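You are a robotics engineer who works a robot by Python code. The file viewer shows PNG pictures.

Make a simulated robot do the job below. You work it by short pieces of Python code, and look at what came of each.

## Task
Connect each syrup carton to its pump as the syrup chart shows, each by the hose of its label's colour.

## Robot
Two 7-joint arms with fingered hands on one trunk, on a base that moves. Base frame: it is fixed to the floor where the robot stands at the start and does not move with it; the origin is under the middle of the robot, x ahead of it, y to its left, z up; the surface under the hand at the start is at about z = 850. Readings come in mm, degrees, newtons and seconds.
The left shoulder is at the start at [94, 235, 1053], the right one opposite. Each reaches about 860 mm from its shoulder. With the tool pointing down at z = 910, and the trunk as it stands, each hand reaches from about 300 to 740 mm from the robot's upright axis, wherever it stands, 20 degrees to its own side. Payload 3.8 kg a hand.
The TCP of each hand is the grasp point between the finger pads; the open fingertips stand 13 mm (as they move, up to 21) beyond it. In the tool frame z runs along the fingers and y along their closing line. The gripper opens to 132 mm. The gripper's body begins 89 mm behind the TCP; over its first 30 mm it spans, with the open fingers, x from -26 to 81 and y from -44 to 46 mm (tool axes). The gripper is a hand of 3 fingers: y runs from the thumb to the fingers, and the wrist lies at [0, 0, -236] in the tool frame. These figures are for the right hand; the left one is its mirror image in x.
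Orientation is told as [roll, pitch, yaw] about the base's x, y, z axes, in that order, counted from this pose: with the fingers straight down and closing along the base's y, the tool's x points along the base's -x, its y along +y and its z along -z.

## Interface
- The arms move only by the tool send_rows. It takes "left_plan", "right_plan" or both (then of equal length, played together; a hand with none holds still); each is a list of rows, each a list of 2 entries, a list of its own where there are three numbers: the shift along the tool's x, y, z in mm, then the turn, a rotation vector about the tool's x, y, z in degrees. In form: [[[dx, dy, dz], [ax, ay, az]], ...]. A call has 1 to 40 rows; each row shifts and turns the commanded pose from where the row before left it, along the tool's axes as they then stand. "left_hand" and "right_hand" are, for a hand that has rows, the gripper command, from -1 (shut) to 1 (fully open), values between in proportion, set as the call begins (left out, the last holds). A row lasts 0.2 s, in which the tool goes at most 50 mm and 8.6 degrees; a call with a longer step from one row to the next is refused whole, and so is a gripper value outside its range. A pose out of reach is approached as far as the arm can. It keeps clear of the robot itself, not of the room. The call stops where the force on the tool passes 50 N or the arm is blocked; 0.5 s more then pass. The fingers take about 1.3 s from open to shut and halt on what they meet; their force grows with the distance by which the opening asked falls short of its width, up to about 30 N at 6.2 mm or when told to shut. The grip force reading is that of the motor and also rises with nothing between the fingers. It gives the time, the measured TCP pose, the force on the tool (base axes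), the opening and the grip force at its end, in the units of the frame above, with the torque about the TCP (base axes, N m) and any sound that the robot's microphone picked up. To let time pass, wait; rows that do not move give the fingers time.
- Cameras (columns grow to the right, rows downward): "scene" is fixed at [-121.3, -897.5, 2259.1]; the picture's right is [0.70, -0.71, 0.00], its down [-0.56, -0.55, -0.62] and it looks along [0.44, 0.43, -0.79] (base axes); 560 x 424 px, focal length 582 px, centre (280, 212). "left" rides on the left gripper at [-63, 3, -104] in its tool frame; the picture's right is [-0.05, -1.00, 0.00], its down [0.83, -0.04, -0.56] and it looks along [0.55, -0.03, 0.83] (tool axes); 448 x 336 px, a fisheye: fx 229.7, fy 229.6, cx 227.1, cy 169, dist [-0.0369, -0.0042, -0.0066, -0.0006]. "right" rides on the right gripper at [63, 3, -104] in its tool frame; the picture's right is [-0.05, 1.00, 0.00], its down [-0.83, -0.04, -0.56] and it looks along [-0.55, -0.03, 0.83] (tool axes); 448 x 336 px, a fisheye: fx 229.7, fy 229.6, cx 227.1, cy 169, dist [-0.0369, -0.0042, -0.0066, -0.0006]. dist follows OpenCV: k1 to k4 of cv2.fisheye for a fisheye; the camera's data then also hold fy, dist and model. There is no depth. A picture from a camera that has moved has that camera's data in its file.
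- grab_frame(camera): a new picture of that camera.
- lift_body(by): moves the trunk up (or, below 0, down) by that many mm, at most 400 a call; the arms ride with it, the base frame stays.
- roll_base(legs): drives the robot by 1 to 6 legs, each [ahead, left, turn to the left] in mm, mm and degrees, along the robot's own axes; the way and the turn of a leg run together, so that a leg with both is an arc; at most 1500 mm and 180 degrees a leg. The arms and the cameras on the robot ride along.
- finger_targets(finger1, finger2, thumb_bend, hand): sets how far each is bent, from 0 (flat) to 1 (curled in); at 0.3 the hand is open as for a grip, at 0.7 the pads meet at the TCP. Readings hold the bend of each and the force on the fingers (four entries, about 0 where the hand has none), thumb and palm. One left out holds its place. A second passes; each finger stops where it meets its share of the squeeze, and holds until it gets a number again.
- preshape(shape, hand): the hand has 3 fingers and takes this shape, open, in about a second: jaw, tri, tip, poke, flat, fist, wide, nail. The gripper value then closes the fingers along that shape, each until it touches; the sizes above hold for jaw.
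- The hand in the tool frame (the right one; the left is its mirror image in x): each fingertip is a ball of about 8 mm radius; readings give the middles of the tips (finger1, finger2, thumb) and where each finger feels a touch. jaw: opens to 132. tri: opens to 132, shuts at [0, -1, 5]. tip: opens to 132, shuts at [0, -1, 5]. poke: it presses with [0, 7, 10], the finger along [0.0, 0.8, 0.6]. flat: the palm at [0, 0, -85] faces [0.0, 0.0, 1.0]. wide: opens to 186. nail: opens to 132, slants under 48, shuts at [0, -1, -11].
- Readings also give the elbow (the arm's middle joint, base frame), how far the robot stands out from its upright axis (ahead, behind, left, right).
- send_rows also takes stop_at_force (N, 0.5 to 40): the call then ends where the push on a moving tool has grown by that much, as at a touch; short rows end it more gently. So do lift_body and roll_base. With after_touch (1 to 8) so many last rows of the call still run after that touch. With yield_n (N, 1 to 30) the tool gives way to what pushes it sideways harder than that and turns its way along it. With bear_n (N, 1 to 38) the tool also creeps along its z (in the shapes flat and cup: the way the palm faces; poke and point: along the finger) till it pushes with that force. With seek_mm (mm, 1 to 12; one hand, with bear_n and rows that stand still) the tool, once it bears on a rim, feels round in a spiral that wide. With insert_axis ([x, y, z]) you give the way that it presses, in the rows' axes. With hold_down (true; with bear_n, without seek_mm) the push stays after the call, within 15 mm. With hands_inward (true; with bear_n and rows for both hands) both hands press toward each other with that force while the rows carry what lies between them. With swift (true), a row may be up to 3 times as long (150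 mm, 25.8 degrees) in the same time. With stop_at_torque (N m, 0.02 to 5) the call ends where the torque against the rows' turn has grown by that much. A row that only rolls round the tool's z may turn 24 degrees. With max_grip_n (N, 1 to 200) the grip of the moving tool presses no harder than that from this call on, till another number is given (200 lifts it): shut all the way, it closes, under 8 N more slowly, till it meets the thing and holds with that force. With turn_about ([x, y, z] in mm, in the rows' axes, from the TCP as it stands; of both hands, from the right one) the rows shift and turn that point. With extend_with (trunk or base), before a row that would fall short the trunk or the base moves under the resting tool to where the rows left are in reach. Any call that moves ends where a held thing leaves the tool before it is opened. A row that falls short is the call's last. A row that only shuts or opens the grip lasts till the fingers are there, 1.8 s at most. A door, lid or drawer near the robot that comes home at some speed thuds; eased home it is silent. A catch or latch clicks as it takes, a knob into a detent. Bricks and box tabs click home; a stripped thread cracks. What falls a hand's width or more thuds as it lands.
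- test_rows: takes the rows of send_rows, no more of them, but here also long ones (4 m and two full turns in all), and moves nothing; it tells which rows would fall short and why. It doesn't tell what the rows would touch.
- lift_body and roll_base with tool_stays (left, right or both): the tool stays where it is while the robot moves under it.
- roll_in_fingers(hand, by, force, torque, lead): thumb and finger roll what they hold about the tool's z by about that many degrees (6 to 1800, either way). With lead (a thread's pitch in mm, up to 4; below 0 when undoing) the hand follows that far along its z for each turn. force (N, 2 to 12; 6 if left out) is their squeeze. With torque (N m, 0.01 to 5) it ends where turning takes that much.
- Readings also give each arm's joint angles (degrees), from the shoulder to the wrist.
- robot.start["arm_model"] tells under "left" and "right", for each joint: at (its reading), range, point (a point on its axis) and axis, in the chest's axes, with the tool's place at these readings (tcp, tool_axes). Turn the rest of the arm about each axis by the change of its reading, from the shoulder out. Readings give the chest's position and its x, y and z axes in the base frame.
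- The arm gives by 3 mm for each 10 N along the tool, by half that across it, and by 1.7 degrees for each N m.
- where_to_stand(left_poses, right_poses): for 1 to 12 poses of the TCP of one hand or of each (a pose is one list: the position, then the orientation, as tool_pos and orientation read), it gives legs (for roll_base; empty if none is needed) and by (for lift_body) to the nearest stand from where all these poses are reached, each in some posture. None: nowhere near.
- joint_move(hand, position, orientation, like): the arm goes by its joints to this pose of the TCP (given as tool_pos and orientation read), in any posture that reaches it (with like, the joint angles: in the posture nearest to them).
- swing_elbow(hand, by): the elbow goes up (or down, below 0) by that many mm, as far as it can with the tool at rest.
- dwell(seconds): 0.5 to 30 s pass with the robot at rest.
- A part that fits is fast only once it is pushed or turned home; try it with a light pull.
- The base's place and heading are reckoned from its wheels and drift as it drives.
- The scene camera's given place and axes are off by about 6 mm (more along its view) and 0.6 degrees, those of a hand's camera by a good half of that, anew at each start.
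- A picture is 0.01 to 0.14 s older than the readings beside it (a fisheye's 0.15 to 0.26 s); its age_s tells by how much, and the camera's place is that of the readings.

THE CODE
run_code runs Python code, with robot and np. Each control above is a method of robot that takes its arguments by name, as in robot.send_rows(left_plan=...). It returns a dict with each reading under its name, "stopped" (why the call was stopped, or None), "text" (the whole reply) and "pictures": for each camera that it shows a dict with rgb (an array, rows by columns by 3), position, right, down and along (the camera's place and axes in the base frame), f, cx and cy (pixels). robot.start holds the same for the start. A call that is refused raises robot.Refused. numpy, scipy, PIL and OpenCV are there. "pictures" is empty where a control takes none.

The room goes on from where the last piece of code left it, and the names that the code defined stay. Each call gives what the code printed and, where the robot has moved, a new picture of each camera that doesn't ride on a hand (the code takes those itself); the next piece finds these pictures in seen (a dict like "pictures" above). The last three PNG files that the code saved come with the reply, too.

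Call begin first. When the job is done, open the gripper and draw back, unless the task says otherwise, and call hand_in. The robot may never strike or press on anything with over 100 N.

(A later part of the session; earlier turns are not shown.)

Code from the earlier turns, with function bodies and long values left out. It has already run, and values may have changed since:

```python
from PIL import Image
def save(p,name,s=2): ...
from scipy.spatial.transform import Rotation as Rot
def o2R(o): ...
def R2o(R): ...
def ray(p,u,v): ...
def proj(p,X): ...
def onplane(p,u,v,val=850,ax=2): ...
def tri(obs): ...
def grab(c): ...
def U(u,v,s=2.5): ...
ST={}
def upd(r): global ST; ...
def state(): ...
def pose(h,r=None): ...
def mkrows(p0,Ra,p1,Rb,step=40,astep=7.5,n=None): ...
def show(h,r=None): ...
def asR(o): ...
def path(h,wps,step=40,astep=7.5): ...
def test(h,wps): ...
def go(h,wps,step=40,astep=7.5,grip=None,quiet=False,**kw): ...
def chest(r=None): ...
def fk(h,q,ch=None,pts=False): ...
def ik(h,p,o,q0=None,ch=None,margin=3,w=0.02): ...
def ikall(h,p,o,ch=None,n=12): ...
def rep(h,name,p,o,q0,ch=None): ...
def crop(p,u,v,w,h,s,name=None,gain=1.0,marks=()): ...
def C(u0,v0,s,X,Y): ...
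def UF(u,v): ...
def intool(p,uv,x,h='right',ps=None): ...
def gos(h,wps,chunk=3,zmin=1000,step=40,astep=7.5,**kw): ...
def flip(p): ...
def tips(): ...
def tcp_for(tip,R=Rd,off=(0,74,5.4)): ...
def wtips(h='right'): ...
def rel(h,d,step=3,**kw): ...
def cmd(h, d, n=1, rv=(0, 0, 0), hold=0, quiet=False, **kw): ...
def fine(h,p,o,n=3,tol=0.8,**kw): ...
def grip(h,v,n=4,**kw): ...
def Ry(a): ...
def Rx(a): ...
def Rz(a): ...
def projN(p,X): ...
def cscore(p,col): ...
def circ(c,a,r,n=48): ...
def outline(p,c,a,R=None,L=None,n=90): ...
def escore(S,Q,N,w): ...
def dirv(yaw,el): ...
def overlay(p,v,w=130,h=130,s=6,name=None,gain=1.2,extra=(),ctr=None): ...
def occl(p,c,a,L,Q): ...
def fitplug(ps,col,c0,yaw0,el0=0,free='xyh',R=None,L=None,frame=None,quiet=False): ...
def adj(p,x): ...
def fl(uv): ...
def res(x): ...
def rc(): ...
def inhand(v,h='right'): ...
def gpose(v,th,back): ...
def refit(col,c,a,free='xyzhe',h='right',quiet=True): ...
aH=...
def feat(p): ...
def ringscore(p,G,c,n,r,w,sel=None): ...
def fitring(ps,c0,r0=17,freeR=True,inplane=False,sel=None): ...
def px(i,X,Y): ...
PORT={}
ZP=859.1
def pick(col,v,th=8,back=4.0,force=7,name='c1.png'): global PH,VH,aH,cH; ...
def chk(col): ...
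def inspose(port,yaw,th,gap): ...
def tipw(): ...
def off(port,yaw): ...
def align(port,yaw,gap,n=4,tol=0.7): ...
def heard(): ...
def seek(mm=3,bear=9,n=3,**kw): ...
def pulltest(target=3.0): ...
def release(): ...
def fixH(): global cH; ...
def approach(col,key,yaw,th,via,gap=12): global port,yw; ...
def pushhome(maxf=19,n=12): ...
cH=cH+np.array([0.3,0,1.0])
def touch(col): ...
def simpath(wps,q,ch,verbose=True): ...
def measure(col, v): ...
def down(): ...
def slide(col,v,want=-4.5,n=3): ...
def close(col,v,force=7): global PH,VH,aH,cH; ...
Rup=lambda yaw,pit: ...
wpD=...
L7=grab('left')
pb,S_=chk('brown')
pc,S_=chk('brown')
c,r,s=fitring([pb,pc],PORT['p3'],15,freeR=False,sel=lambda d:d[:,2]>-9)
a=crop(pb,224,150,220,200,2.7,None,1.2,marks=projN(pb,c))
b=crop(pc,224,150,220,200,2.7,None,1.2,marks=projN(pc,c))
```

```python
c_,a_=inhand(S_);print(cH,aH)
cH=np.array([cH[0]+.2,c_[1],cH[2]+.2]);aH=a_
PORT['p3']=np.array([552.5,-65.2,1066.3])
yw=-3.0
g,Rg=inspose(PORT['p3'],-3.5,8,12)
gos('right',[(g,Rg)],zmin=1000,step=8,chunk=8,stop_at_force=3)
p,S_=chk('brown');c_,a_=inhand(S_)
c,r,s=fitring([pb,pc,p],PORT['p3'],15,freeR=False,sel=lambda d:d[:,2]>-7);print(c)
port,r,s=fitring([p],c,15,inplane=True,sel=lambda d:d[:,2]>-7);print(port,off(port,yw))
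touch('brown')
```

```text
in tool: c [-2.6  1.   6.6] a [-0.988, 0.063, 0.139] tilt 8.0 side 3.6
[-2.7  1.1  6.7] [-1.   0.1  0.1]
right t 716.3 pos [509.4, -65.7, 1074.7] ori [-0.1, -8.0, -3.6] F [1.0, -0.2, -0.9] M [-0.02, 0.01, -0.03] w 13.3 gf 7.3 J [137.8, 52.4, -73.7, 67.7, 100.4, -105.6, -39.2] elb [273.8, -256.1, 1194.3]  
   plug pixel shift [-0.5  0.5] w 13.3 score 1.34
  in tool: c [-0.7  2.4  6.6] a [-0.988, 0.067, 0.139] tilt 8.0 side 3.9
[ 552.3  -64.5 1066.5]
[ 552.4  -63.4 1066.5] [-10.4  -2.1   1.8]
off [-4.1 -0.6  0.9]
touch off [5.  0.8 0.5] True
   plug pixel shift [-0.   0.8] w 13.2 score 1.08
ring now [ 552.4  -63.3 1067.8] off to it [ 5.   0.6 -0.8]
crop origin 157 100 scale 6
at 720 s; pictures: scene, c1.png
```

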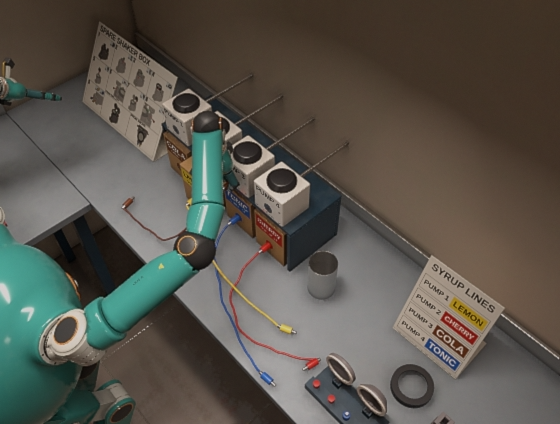

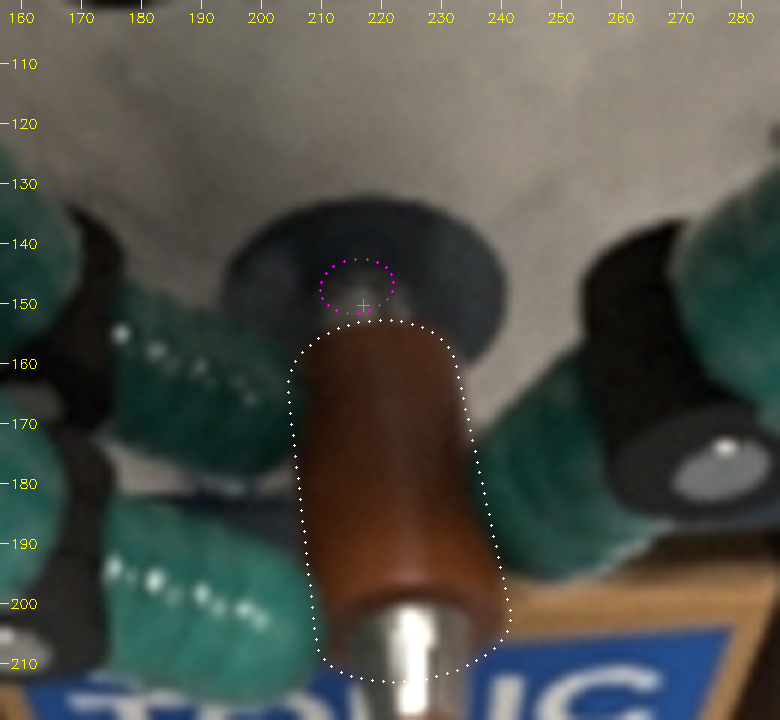

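```python
snap=pushhome(n=9);print(snap)
p=rc();crop(p,222,165,130,120,6,'c1.png',1.8)
```

```text
off [5.4 1.2 0.9] F [-3.3 -0.7 -1.2] ori [-0.2, -7.9, -3.6] fing [5.3, 3.3, 0.0, 0.0, 9.8] 
  off [ 7.  -0.2  0.9] F [-4.9 -0.6 -0.8] ori [-0.1, -7.9, -3.6] fing [5.2, 3.8, 0.0, 0.1, 9.5] 
  off [ 8.7  0.3 -0.6] F [-6.1 -0.3 -1.2] ori [-0.2, -7.9, -3.3] fing [8.6, 6.4, 0.0, 0.0, 15.7] 
  off [10.   1.1  0.1] F [-7.6 -1.2 -1. ] ori [-0.2, -7.9, -3.5] fing [8.6, 6.4, 0.1, 0.0, 16.2] 
  off [10.6  1.  -1.1] F [-9.4 -0.6 -0.3] ori [-0.1, -7.8, -3.4] fing [8.8, 6.8, 0.1, 0.1, 16.4] 
  off [12.5  0.7 -0.2] F [-8.5 -0.9 -1.1] ori [-0.2, -7.8, -3.6] fing [8.9, 6.6, 0.0, 0.0, 17.0] 
  off [14.9  0.4  0.6] F [-9.6  0.9 -0.2] ori [0.0, -7.8, -3.2] fing [8.9, 7.7, 0.0, 0.0, 16.0] 
['heard: snap']
True
crop origin 157 105 scale 6
at 729 s; pictures: scene, c1.png
```

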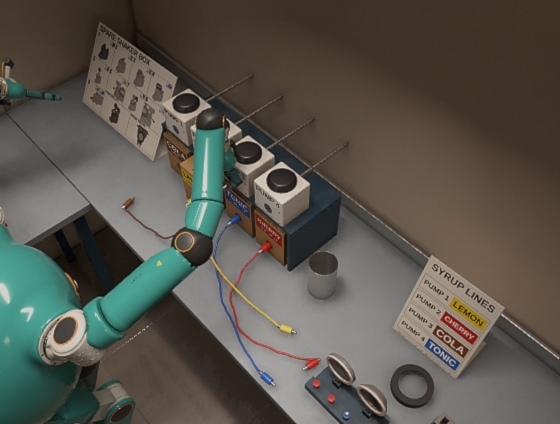

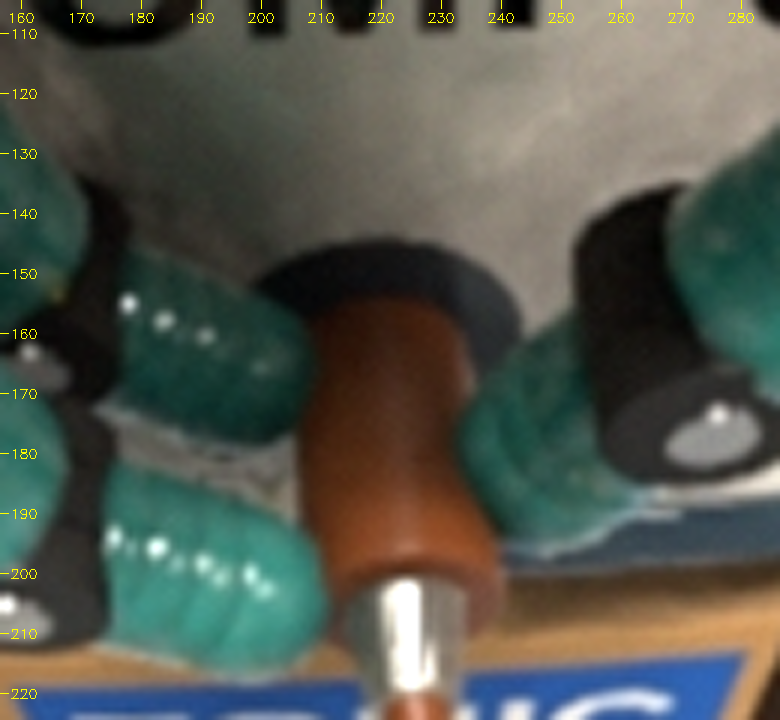

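```python
cmd('right',dirv(yw,0)*1.5,2,hold=2);print(off(port,yw))
f=pulltest()
release()
p=rc();crop(p,224,200,160,140,4,'c1.png',1.3)
gos('right',[([430,-20,1150],[0,-15,10]),([380,120,1120],[0,-12,70])],zmin=1000)
p=rc();save(p,'right.png',2.5)
```

```text
right t 730.3 pos [534.9, -64.6, 1074.1] ori [-0.1, -7.8, -3.1] F [-12.7, -0.8, -0.2] M [-0.04, 0.07, 0.04] w 13.9 gf 18.2 J [137.7, 47.6, -74.1, 57.0, 98.0, -105.8, -45.8] elb [284.6, -225.7, 1190.9]  
   mean F [-11.38, -0.26, -0.06] fing [8.8, 9.5, 0.0, 0.1, 16.5, 0.1] 
[15.   0.7  1.1]
  pull -9.5 N depth 14.9;  pull -4.2 N depth 14.6;  pull 0.1 N depth 14.5;  pull 0.0 N depth 14.5;  pull 1.9 N depth 14.4;  pull 5.3 N depth 14.1;
right t 739.2 pos [533.9, -65.1, 1072.9] ori [-0.2, -8.1, -3.6] F [-0.7, 0.2, 0.6] M [-0.04, -0.02, 0.0] w 34.3 gf 0.2 J [137.5, 48.6, -73.7, 59.1, 97.9, -105.7, -44.4] elb [283.5, -229.9, 1194.0]  
   tips [[11.9, 24.5, 4.8], [-12.4, 24.2, 4.5], [-0.4, -25.6, 4.3]] [0.0, 0.0, 0.1, 0.0, 0.0, 0.1]
right t 742.3 pos [499.2, -63.6, 1116.8] ori [-0.2, -8.1, -3.6] F [0.3, 0.6, 0.8] M [0.0, 0.0, 0.0] w 34.3 gf 0.0 J [143.7, 51.1, -75.9, 62.7, 103.3, -108.7, -41.2] elb [268.0, -241.6, 1216.6]  
   mean F None fing [0.0, 0.0, 0.0, 0.0, 0.1, 0.0] 
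crop origin 144 130 scale 4
right t 746.6 pos [379.6, 120.5, 1118.1] ori [-0.1, -12.1, 70.3] F [0.2, 0.0, 1.3] M [0.0, 0.01, -0.01] w 34.3 gf 0.0 J [142.5, 39.7, -62.6, 77.6, 111.5, -102.3, -83.2] elb [279.9, -179.5, 1214.4]
at 747 s; pictures: scene, c1.png, right.png
```

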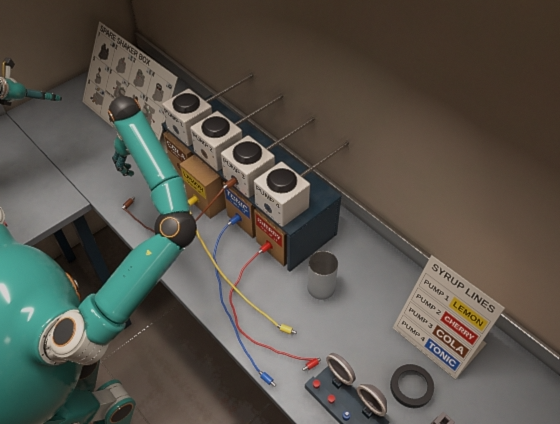

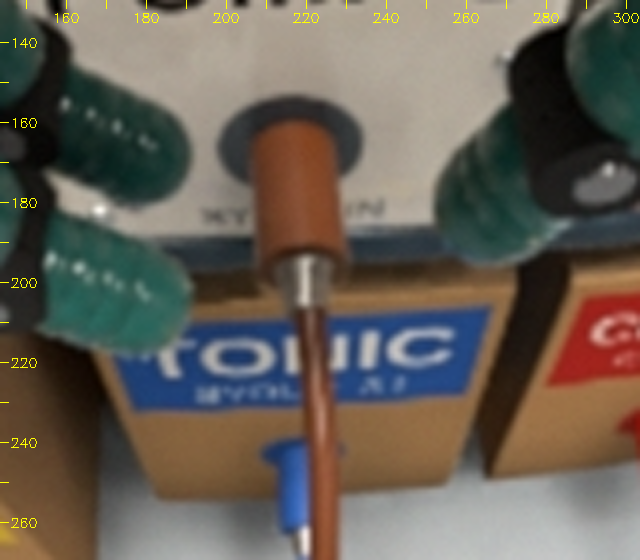

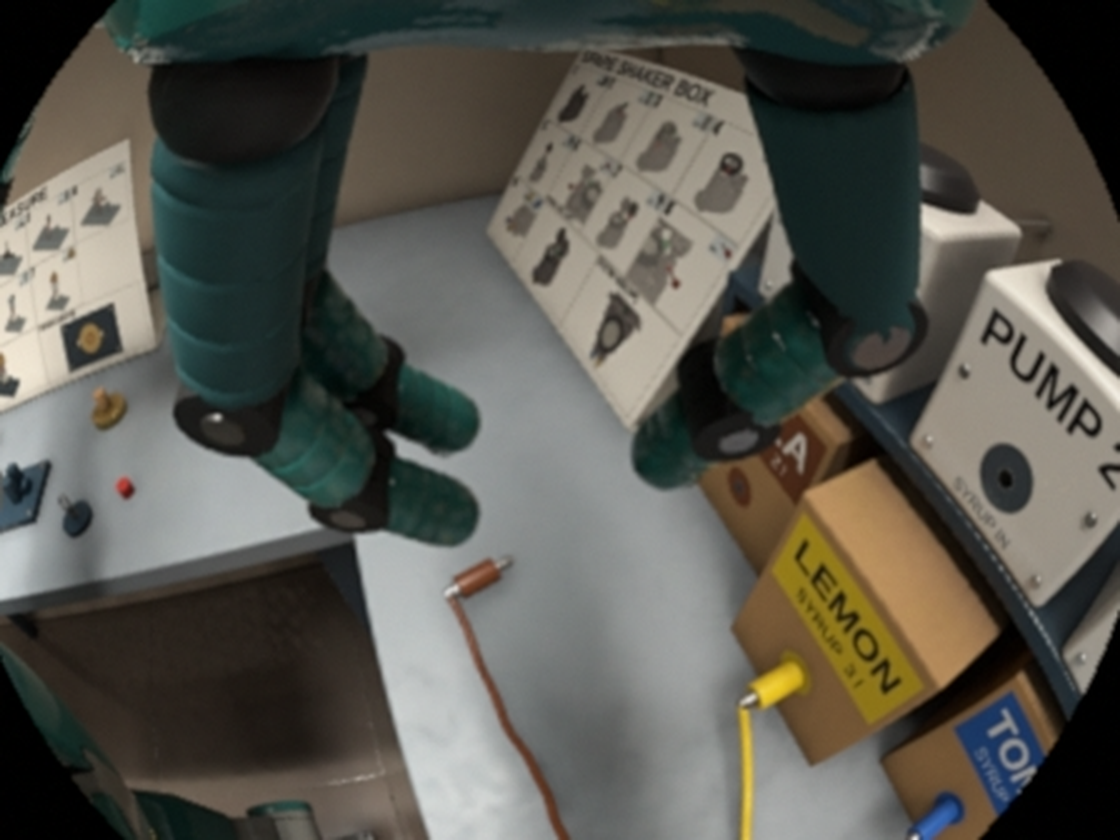

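```python
v0=onplane(p,*U(477,578),ZP);print(v0,onplane(p,*U(510,561),ZP))
gos('right',[([290,200,1050],[0,-10,40])],zmin=1000)
upd(robot.roll_base(legs=[[85,0,0]]));print(ST['robot x, y, heading']);show('right');show('left')
grip('right',-0.45)
gos('right',[(np.r_[v0[:2],925]-[5,0,0],[0,-8,15])],zmin=1000)
p=rc();v=fitplug(p,'brown',v0,15);overlay(p,v,260,200,4,'c1.png')
```

```text
[373.1 250.6 859.1] [399.7 255.2 859.1]
right t 748.4 pos [290.8, 199.1, 1052.2] ori [0.1, -9.5, 39.7] F [0.7, 0.3, -0.9] M [-0.03, -0.03, -0.02] w 34.2 gf 0.0 J [147.4, 29.7, -69.5, 90.3, 111.5, -93.4, -33.2] elb [273.8, -118.7, 1229.6]  
[-12.0, 71.9, -0.6]
right t 749.8 pos [375.5, 197.8, 1052.9] ori [0.3, -9.5, 39.7] F [0.1, -1.0, 0.0] M [0.03, 0.06, -0.01] w 34.2 gf 0.2 J [147.4, 29.7, -69.4, 90.4, 111.6, -93.3, -33.3] elb [355.3, -118.4, 1227.2]  
left t 749.8 pos [416.4, 540.9, 1149.2] ori [0.0, -44.8, 29.3] F [-0.2, -0.3, 1.0] M [0.02, 0.02, -0.01] w 131.9 gf 0.1 J [100.9, 128.4, -32.8, 121.0, -86.1, 90.0, -32.4] elb [41.3, 601.3, 1186.8]  
right t 750.7 pos [375.1, 197.9, 1053.2] ori [0.3, -9.5, 39.7] F [-0.1, 0.5, 0.5] M [-0.02, 0.0, -0.01] w 37.4 gf 0.1 J [147.4, 29.7, -69.4, 90.4, 111.6, -93.3, -33.3] elb [355.7, -119.7, 1226.1]  
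   tips [[12.9, 26.5, 4.5], [-11.2, 26.9, 5.0], [-0.1, -26.8, 4.3]] [0.0, 0.1, 0.0, 0.1, 0.1, 0.0]
right t 752.4 pos [367.7, 251.6, 926.1] ori [-0.2, -8.5, 14.7] F [0.4, -0.8, -0.2] M [0.0, 0.0, 0.01] w 37.7 gf 0.1 J [143.2, 16.6, -80.6, 88.4, 103.8, -83.8, -3.2] elb [361.5, -54.1, 1178.9]  
fit brown [372.8 248.7 859.1] yaw 11.5 el 0.0 R 8.55 L 30.0 score 1.39
crop origin 98 128 scale 4
at 752 s; pictures: scene, c1.png
```

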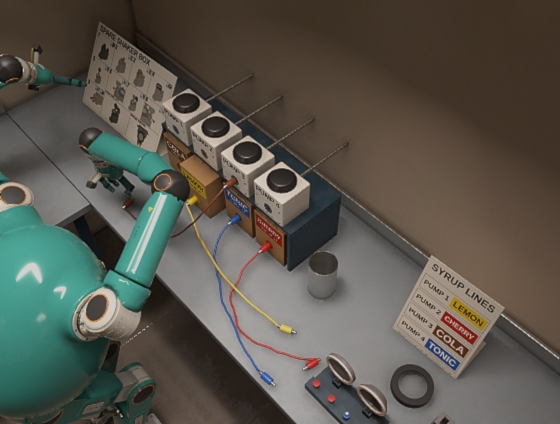

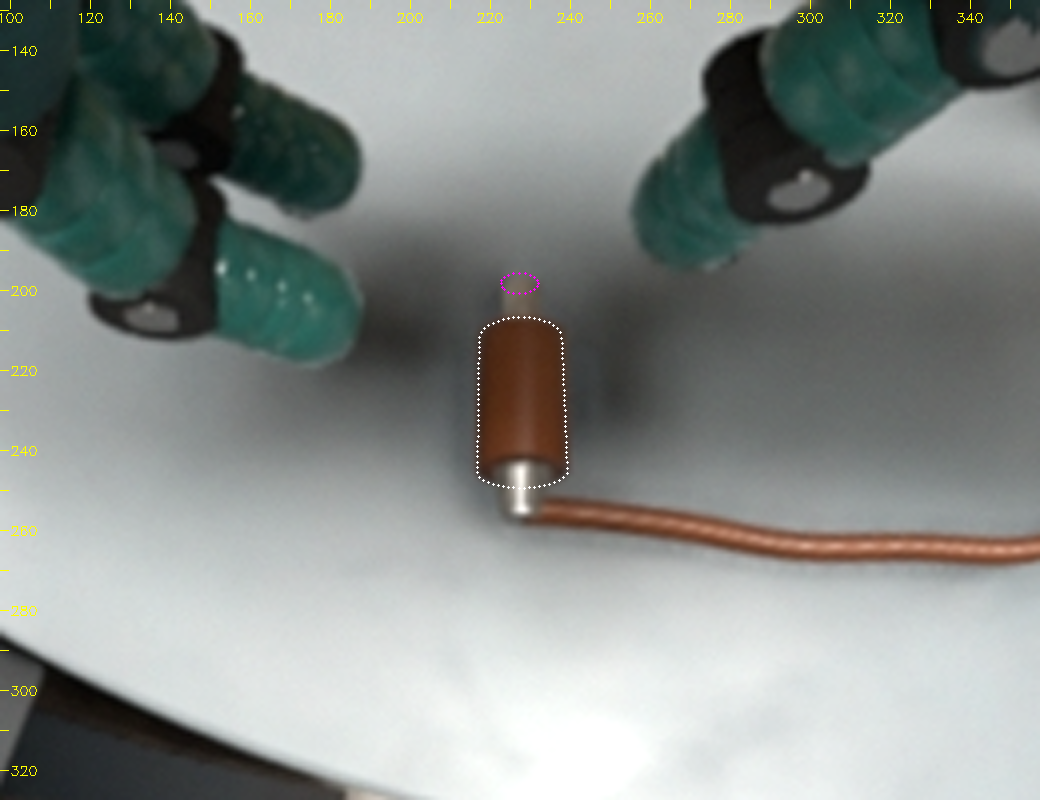

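```python
def pick2(col,v,th=8,want=-4.5,yaw=None):
    def tgt(v):
        w=dict(v)
        if yaw is not None:w['h']=yaw;w['a']=dirv(yaw,0)
        return gpose(w,th,-want-.6)
    g,Rg=tgt(v)
    fine('right',g+[0,0,22],Rg,step=12,n=2,stop_at_force=3)
    if ST['stopped']:return None
    p=rc();v=fitplug(p,col,v['c'],v['h']);g,Rg=tgt(v)
    fine('right',g+[0,0,6],Rg,step=5,n=1,stop_at_force=3)
    if ST['stopped']:return None
    down();v=slide(col,v,want);return close(col,v)
v=pick2('brown',v)
```

```text
right t 754.9 pos [369.4, 247.9, 886.6] ori [0.1, -7.8, 11.7] F [-0.3, 0.8, -0.1] M [-0.01, -0.04, 0.02] w 37.7 gf 0.1 J [139.9, 16.0, -83.8, 90.3, 101.0, -80.3, 1.1] elb [368.7, -54.6, 1161.2]  
fit brown [374.7 249.2 859.1] yaw 11.5 el 0.0 R 8.55 L 30.0 score 0.95
right t 756.1 pos [367.8, 248.2, 871.6] ori [0.1, -7.8, 11.7] F [0.3, -0.5, -0.5] M [0.03, -0.01, 0.01] w 37.7 gf 0.0 J [138.5, 15.3, -84.8, 90.5, 99.5, -79.3, 1.8] elb [374.2, -50.9, 1153.4]  
down z 867.5 [-0.05, -0.19, 0.44]
  in tool: c [-2.  -1.5  6.5] a [-0.99, -0.038, 0.136] tilt 7.8 side -2.2
   F [0.43, -0.34, 2.66] [365.4, 247.7, 866.6]
  in tool: c [-6.9  0.2  7.3] a [-0.99, 0.004, 0.141] tilt 8.1 side 0.2
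   F [-1.36, 0.11, 2.81] [367.1, 249.5, 865.9]
  in tool: c [-5.3 -3.3  7. ] a [-0.99, -0.024, 0.139] tilt 8.0 side -1.4
   F [-0.99, 0.54, 3.15] [369.4, 245.2, 866.4]
press [-0.99, 0.54, 3.15]
right t 764.0 pos [369.9, 244.8, 865.9] ori [0.1, -8.0, 11.3] F [0.0, 0.0, 1.7] M [-0.01, 0.0, 0.02] w 15.6 gf 8.0 J [137.9, 15.4, -85.2, 91.1, 98.6, -78.9, 2.6] elb [371.6, -53.0, 1148.7]  
   tips [[12.1, 14.8, 5.5], [-12.4, 13.0, 5.3], [0.5, -15.5, 3.6]] [4.5, 3.2, 0.0, 0.0, 5.6, 0.0]
  in tool: c [-2.2  2.   6.6] a [-0.99, -0.005, 0.139] tilt 8.0 side -0.3
crop origin 158 127 scale 6
[[14.1, 11.4, 8.8], [-10.7, 7.2, 6.7], [0.2, -10.1, 4.1]]
at 764 s; pictures: scene, c1.png
```

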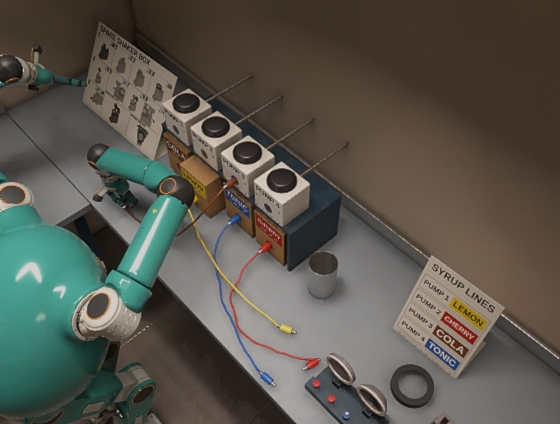

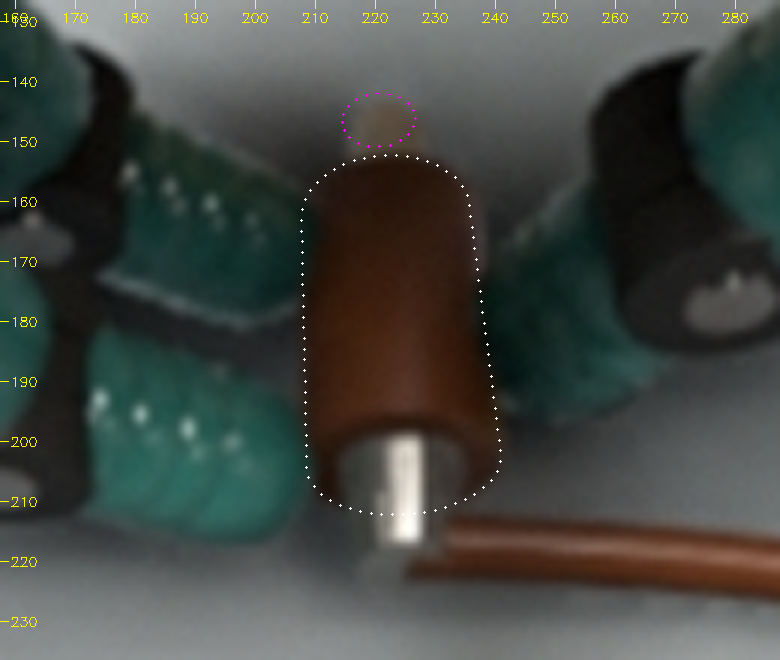

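```python
cmd('right',[5,0,25],4,quiet=True,hold=2)
# camera-in-tool from still readings
Ts=[]
for i in range(3):
    cmd('right',[0,0,0],1,hold=1,quiet=True);p=rc();P,R=pose('right')
    Ts.append((R.T@(p['position']-P),R.T@np.array([p['right'],p['down'],p['along']]).T))
CT=np.mean([t[0] for t in Ts],0);CR=Rot.from_matrix([t[1] for t in Ts]).mean().as_matrix();print([t[0] for t in Ts])
def toolof(p):
    R=np.array([p['right'],p['down'],p['along']]).T@CR.T;return p['position']-R@CT,R
Pp,Rp=toolof(PH);cH=Rp.T@(VH['c']-Pp);aH=Rp.T@VH['a'];print(cH,aH)
o=CT;d=(cH-o)/np.linalg.norm(cH-o)
for i in range(3): cH=o+d*(4.7+(12-cH[0])*aH[2]-o[2])/d[2]
print(cH)
chk('brown')
gos('right',[([440,250,935],[0,-12,0])],zmin=1000,step=15,chunk=8);pb,S_=chk('brown')
gos('right',[([485,215,912],[0,-8,-4])],zmin=1000,step=15,chunk=8);pc,S_=chk('brown')
c,r,s=fitring([pb,pc],PORT['cola']+[3,2,0],14.7,freeR=False,sel=lambda d:d[:,2]>-9);print(c,PORT['cola'],s)
a=crop(pb,224,150,220,200,2.7,None,1.4,marks=projN(pb,c));b=crop(pc,224,150,220,200,2.7,None,1.4,marks=projN(pc,c));Image.fromarray(np.hstack([a,b])).save('c1.png')
```

```text
[array([  63.6,    5.9, -106.3]), array([  63.6,    5.9, -106.4]), array([  63.6,    5.9, -106.3])]
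[-1.2  1.1  6.3] [-1.  -0.   0.1]
[-1.4  1.1  6.5]
   plug pixel shift [0.1 0.2] w 15.2 score 1.23
right t 768.4 pos [440.5, 249.2, 935.6] ori [0.0, -11.9, 0.3] F [0.2, 0.5, -0.1] M [0.01, -0.01, 0.01] w 15.3 gf 6.6 J [142.2, 15.4, -83.4, 76.3, 101.0, -85.5, -0.1] elb [361.3, -49.2, 1175.5]  
   plug pixel shift [0.6 0.2] w 15.3 score 1.82
right t 769.7 pos [483.0, 215.4, 911.0] ori [0.0, -8.2, -4.1] F [0.1, 0.4, -0.4] M [0.01, 0.01, 0.0] w 15.3 gf 6.7 J [136.9, 18.8, -84.4, 72.7, 100.7, -85.6, -3.8] elb [376.4, -72.2, 1152.6]  
   plug pixel shift [0.7 0.1] w 15.3 score 1.34
[556.6 218.  906.1] [556.5 213.9 903.8] 0.9249930504577863
crop origin 114 50 scale 2.7
crop origin 114 50 scale 2.7
at 770 s; pictures: scene, c1.png
```

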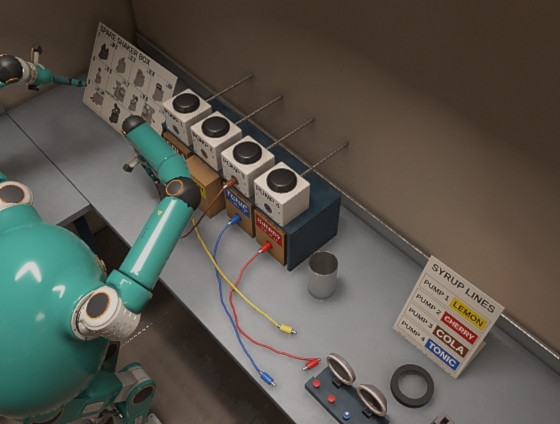

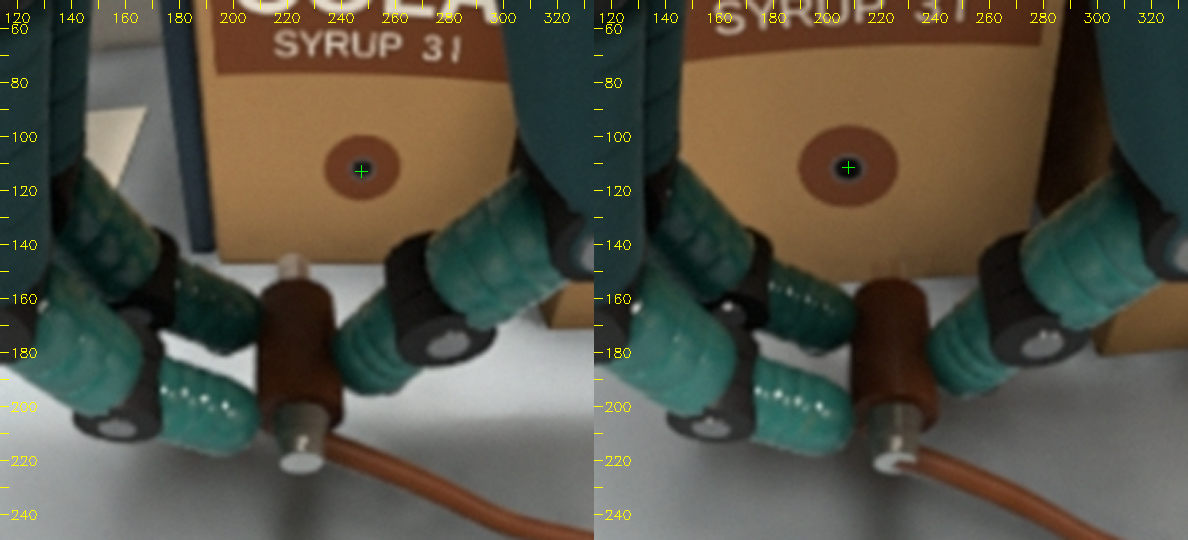

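```python
yw=-4.5
g,Rg=inspose([559,218,904],yw,8,12)
gos('right',[(g,Rg)],zmin=1000,step=8,chunk=8,stop_at_force=3)
p,S_=chk('brown')
c,r,s=fitring([pb,pc,p],[559,218,904],14.7,freeR=False,sel=lambda d:d[:,2]>-7);print(c)
port,r,s=fitring([p],[559,218,904],14.7,inplane=True,sel=lambda d:d[:,2]>-7);print(port,off(port,yw))
touch('brown')
```

```text
right t 771.7 pos [516.7, 221.5, 911.1] ori [-0.1, -8.2, -4.6] F [0.0, 0.3, -0.1] M [-0.02, 0.01, -0.02] w 15.3 gf 7.6 J [136.1, 15.2, -84.2, 61.4, 100.1, -86.9, -11.0] elb [373.2, -56.4, 1145.6]  
   plug pixel shift [ 0.5 -0.1] w 15.3 score 1.13
[559.  217.8 904.8]
[559.  217.9 905. ] [-11.2   1.2  -0. ]
off [-3.6 -0.7  0.2]
touch off [ 1.6 -1.1 -0.5] True
   plug pixel shift [0.8 0.7] w 15.2 score 0.91
ring now [559.  217.7 903.2] off to it [ 1.6 -0.9  1.3]
crop origin 157 100 scale 6
at 775 s; pictures: scene, c1.png
```

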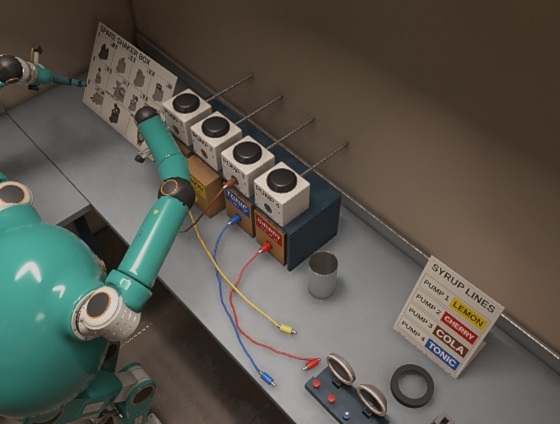

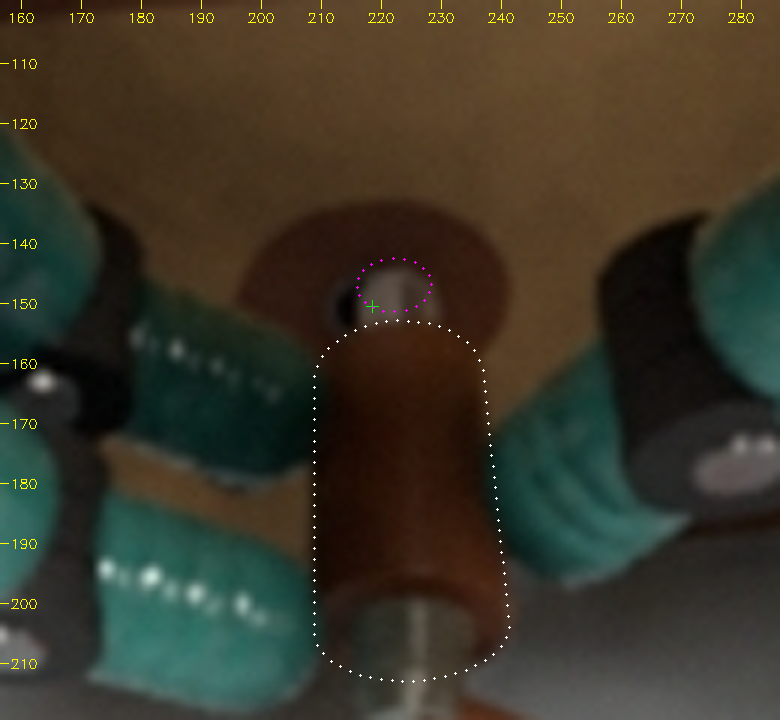

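```python
cmd('right',-dirv(yw,0)*2,1,quiet=True)
cmd('right',dirv(yw+90,0)*2.5+[0,0,-1.7],2,quiet=True)
cmd('right',dirv(yw,0)*8,7,stop_at_force=2.5,quiet=True);print(off(port,yw),ST['stopped'])
p,S_=chk('brown');overlay(p,S_,130,120,6,'c1.png',ctr=(222,160),gain=1.7)
```

```text
[ 6.3  2.5 -3.4] stopped in row 7 (right hand): the force on the tool changed by as much as was asked; the commanded pose now lies on the row's line, as far along as the tool got
   plug pixel shift [0.4 0.6] w 15.2 score 0.82
crop origin 157 100 scale 6
at 778 s; pictures: scene, c1.png
```

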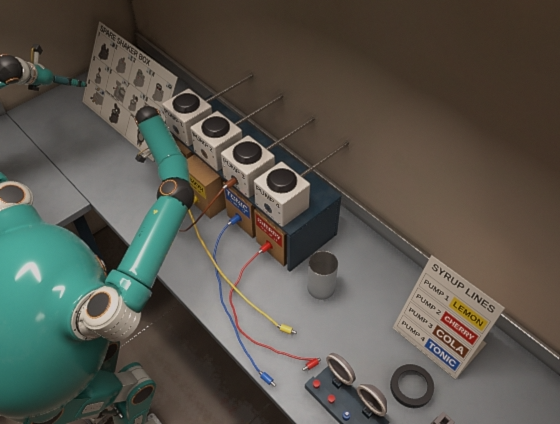

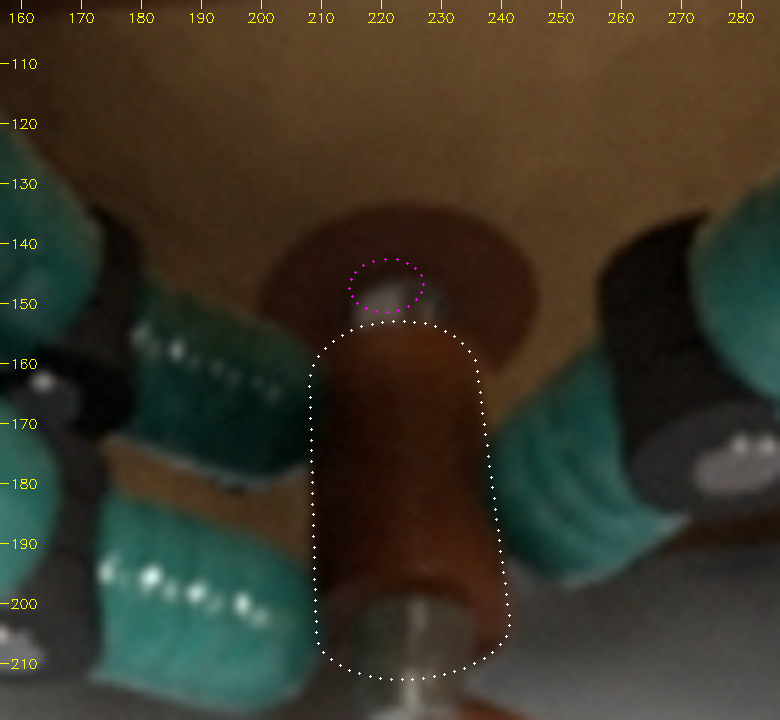

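```python
import inspect
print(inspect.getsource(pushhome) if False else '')
snap=pushhome(n=9)
print(snap, off(port,yw))
```

```text
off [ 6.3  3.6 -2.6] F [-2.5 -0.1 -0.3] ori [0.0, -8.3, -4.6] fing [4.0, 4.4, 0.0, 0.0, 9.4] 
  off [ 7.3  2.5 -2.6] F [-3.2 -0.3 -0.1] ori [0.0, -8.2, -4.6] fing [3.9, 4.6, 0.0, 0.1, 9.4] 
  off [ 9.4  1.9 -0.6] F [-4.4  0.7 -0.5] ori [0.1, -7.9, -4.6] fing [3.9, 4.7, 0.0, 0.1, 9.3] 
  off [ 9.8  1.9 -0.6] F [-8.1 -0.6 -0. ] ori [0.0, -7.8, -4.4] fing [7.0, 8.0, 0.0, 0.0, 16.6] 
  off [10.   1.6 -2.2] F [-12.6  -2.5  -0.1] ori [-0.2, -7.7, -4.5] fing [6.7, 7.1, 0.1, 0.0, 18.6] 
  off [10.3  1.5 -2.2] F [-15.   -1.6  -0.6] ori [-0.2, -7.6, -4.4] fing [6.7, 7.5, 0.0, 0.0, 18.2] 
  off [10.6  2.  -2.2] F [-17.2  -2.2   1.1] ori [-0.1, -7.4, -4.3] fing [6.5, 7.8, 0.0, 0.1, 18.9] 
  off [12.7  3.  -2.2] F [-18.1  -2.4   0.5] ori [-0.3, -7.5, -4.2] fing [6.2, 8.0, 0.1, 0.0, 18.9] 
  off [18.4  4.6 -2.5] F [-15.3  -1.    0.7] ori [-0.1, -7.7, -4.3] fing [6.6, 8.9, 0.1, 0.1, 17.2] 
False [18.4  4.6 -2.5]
at 790 s; pictures: scene
```

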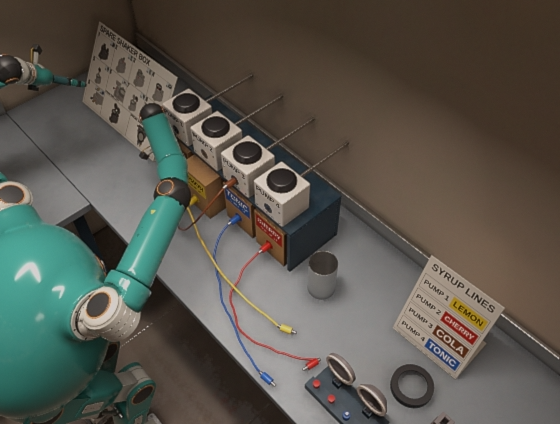

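```python
p=rc()
save(p,'c0.png') if False else None
from PIL import Image
Image.fromarray(p['rgb']).resize((1120,840),Image.LANCZOS).save('c0.png')
s=robot.grab_frame(camera='scene')['pictures']['scene']
Image.fromarray(s['rgb'][100:280,120:330]).resize((1050,900),Image.LANCZOS).save('c1.png')
print(ST.keys())
try:
    print(chk('brown'))
except Exception as e: print(e)
```

```text
dict_keys(['stopped', 'text', 'time_s', 'left_tool_pos', 'left_orientation', 'left_wrist_force', 'left_mean force', 'left_moment', 'left_grip_width', 'left_finger_force', 'left_shape', 'left_bend', 'left_finger forces', 'left_fingertips', 'left_joint angles', 'left_elbow', 'right_tool_pos', 'right_orientation', 'right_wrist_force', 'right_mean force', 'right_moment', 'right_grip_width', 'right_finger_force', 'right_shape', 'right_bend', 'right_finger forces', 'right_fingertips', 'right_touch', 'right_joint angles', 'right_elbow', "right joints allow a turn about the tool's z of", 'trunk travel left (down, up)', 'robot x, y, heading', 'stands out', 'chest position', 'chest axes', 'stops so far', 'pictures'])
   plug pixel shift [0.7 4.8] w 13.4 score 0.70
({'position': array([ 470.2,  232.9, 1007.3]), 'right': array([-0.1, -1. , -0. ]), 'down': array([-0.7,  0.1, -0.7]), 'along': array([ 0.7, -0.1, -0.7]), 'f': 229.7, 'cx': 219.9, 'cy': 166.0, 'fy': 229.6, 'dist': array([-0., -0., -0., -0.]), 'model': 'fisheye', 'age_s': 0.17, 'rgb': array([[[0, 0, 1],
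        [0, 0, 0],
        [0, 0, 0],
        ...,
        [0, 2, 1],
        [0, 0, 0],
        [1, 1, 0]],

       [[0, 0, 0],
        [0, 0, 0],
        [0, 1, 1],
        ...,
        [1, 3, 2],
        [0, 0, 0],
        [0, 0, 0]],

       [[1, 0, 0],
        [1, 1, 0],
        [0, 1, 1],
        ...,
        [0, 1, 0],
        [0, 0, 0],
        [0, 0, 0]],

       ...,

       [[1, 1, 1],
        [0, 0, 0],
        [0, 0, 0],
        ...,
        [2, 1, 2],
        [1, 1, 1],
        [0, 0, 0]],

       [[0, 0, 0],
        [1, 0, 1],
        [0, 0, 1],
        ...,
        [1, 1, 0],
        [0, 0, 0],
        [0, 0, 0]],

       [[1, 0, 2],
        [0, 0, 0],
        [1, 0, 1],
        ...,
        [0, 0, 0],
        [0, 0, 0],
        [1, 1, 1]]], shape=(336, 448, 3), dtype=uint8)}, {'x': np.float64(546.4854857051075), 'y': np.float64(221.32512013543106), 'z': np.float64(902.5996902146316), 'h': np.float64(-3.116604475542036), 'e': np.float64(-0.2150053825623381), 'R': 8.55, 'L': 30.0, 'score': np.float64(0.6970946823546874), 'c': array([546.5, 221.3, 902.6]), 'a': array([ 1. , -0.1, -0. ])})
at 790 s; pictures: c0.png, c1.png
```

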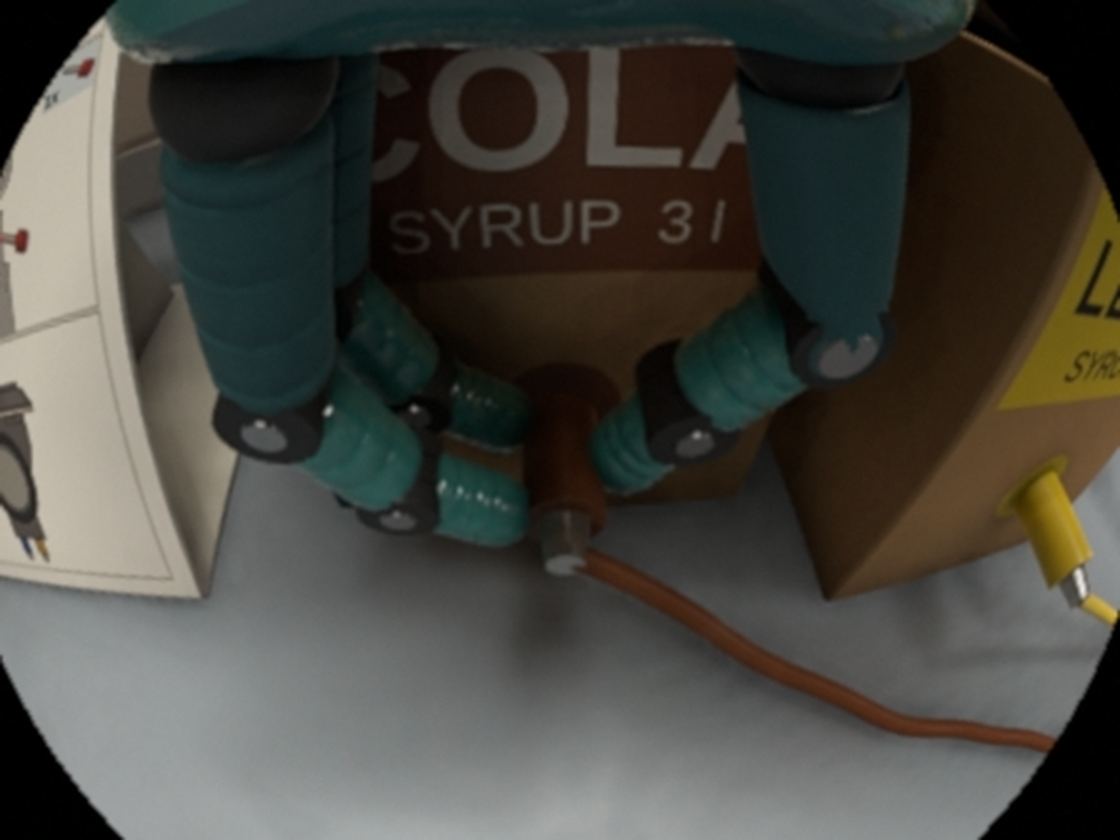

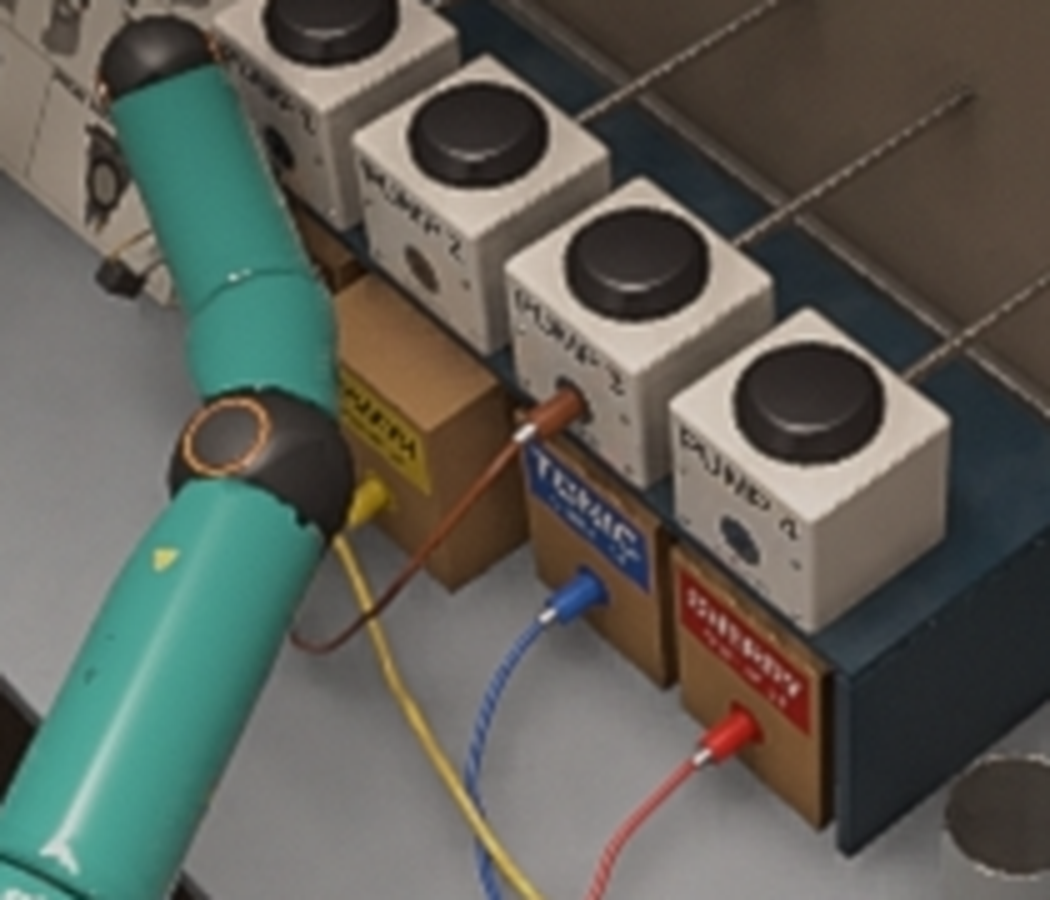

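```python
print(ST['text'][-1500:])
im=p['rgb'][130:240,170:280].astype(float)
im=np.clip((im/255)**0.6*255*1.5,0,255).astype(np.uint8)
Image.fromarray(im).resize((990,990),Image.BICUBIC).save('c0.png')
import dis
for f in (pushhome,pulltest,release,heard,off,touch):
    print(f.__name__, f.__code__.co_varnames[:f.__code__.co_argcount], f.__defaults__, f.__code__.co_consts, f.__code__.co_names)
```

```text
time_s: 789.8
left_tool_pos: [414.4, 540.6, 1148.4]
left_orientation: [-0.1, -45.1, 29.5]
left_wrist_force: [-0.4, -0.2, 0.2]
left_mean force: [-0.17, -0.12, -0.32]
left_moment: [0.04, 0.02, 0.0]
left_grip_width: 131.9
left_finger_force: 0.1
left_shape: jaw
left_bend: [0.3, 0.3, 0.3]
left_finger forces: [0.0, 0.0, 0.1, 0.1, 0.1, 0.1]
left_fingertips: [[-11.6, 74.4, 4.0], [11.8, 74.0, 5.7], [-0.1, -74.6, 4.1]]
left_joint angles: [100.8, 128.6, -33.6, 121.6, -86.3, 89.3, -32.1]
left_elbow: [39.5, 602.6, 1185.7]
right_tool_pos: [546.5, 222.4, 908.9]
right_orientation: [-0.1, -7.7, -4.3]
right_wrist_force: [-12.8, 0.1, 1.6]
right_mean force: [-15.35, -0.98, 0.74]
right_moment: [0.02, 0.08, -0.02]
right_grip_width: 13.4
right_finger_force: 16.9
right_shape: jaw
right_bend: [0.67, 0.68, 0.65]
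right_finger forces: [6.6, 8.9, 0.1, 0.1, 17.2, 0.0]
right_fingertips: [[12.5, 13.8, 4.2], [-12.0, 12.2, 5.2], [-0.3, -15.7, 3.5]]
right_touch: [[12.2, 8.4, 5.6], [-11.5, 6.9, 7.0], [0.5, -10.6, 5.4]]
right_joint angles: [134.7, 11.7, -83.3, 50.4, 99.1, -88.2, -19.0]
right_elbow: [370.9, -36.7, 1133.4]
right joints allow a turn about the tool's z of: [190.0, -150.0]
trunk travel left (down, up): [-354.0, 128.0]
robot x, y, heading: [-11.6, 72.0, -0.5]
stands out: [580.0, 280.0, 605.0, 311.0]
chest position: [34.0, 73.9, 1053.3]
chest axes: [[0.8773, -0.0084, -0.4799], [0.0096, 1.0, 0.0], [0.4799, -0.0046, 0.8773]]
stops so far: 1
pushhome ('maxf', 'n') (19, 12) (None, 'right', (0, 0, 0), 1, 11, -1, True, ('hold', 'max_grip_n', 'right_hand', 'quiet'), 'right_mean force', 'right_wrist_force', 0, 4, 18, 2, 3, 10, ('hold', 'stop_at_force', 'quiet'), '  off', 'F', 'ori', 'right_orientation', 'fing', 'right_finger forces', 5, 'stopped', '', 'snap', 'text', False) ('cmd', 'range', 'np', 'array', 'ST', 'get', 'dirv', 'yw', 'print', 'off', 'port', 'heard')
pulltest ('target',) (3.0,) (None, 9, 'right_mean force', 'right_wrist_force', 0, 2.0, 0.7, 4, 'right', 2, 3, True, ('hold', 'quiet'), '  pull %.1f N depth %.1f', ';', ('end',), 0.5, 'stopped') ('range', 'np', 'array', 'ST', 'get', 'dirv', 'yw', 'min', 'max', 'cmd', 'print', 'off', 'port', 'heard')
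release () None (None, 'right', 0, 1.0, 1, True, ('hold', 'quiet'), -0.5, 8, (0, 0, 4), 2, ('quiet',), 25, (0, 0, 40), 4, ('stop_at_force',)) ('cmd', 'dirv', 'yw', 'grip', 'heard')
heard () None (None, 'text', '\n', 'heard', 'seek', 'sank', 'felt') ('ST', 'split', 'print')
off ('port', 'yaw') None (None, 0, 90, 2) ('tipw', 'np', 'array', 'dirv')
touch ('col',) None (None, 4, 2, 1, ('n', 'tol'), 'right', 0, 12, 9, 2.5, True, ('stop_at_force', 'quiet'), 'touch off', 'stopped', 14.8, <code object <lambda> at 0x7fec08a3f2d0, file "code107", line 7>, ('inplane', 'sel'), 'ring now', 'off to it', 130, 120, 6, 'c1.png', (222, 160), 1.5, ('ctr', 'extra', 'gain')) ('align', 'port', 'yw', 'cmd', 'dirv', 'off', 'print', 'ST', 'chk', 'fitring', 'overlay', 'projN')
at 790 s; pictures: c0.png
```

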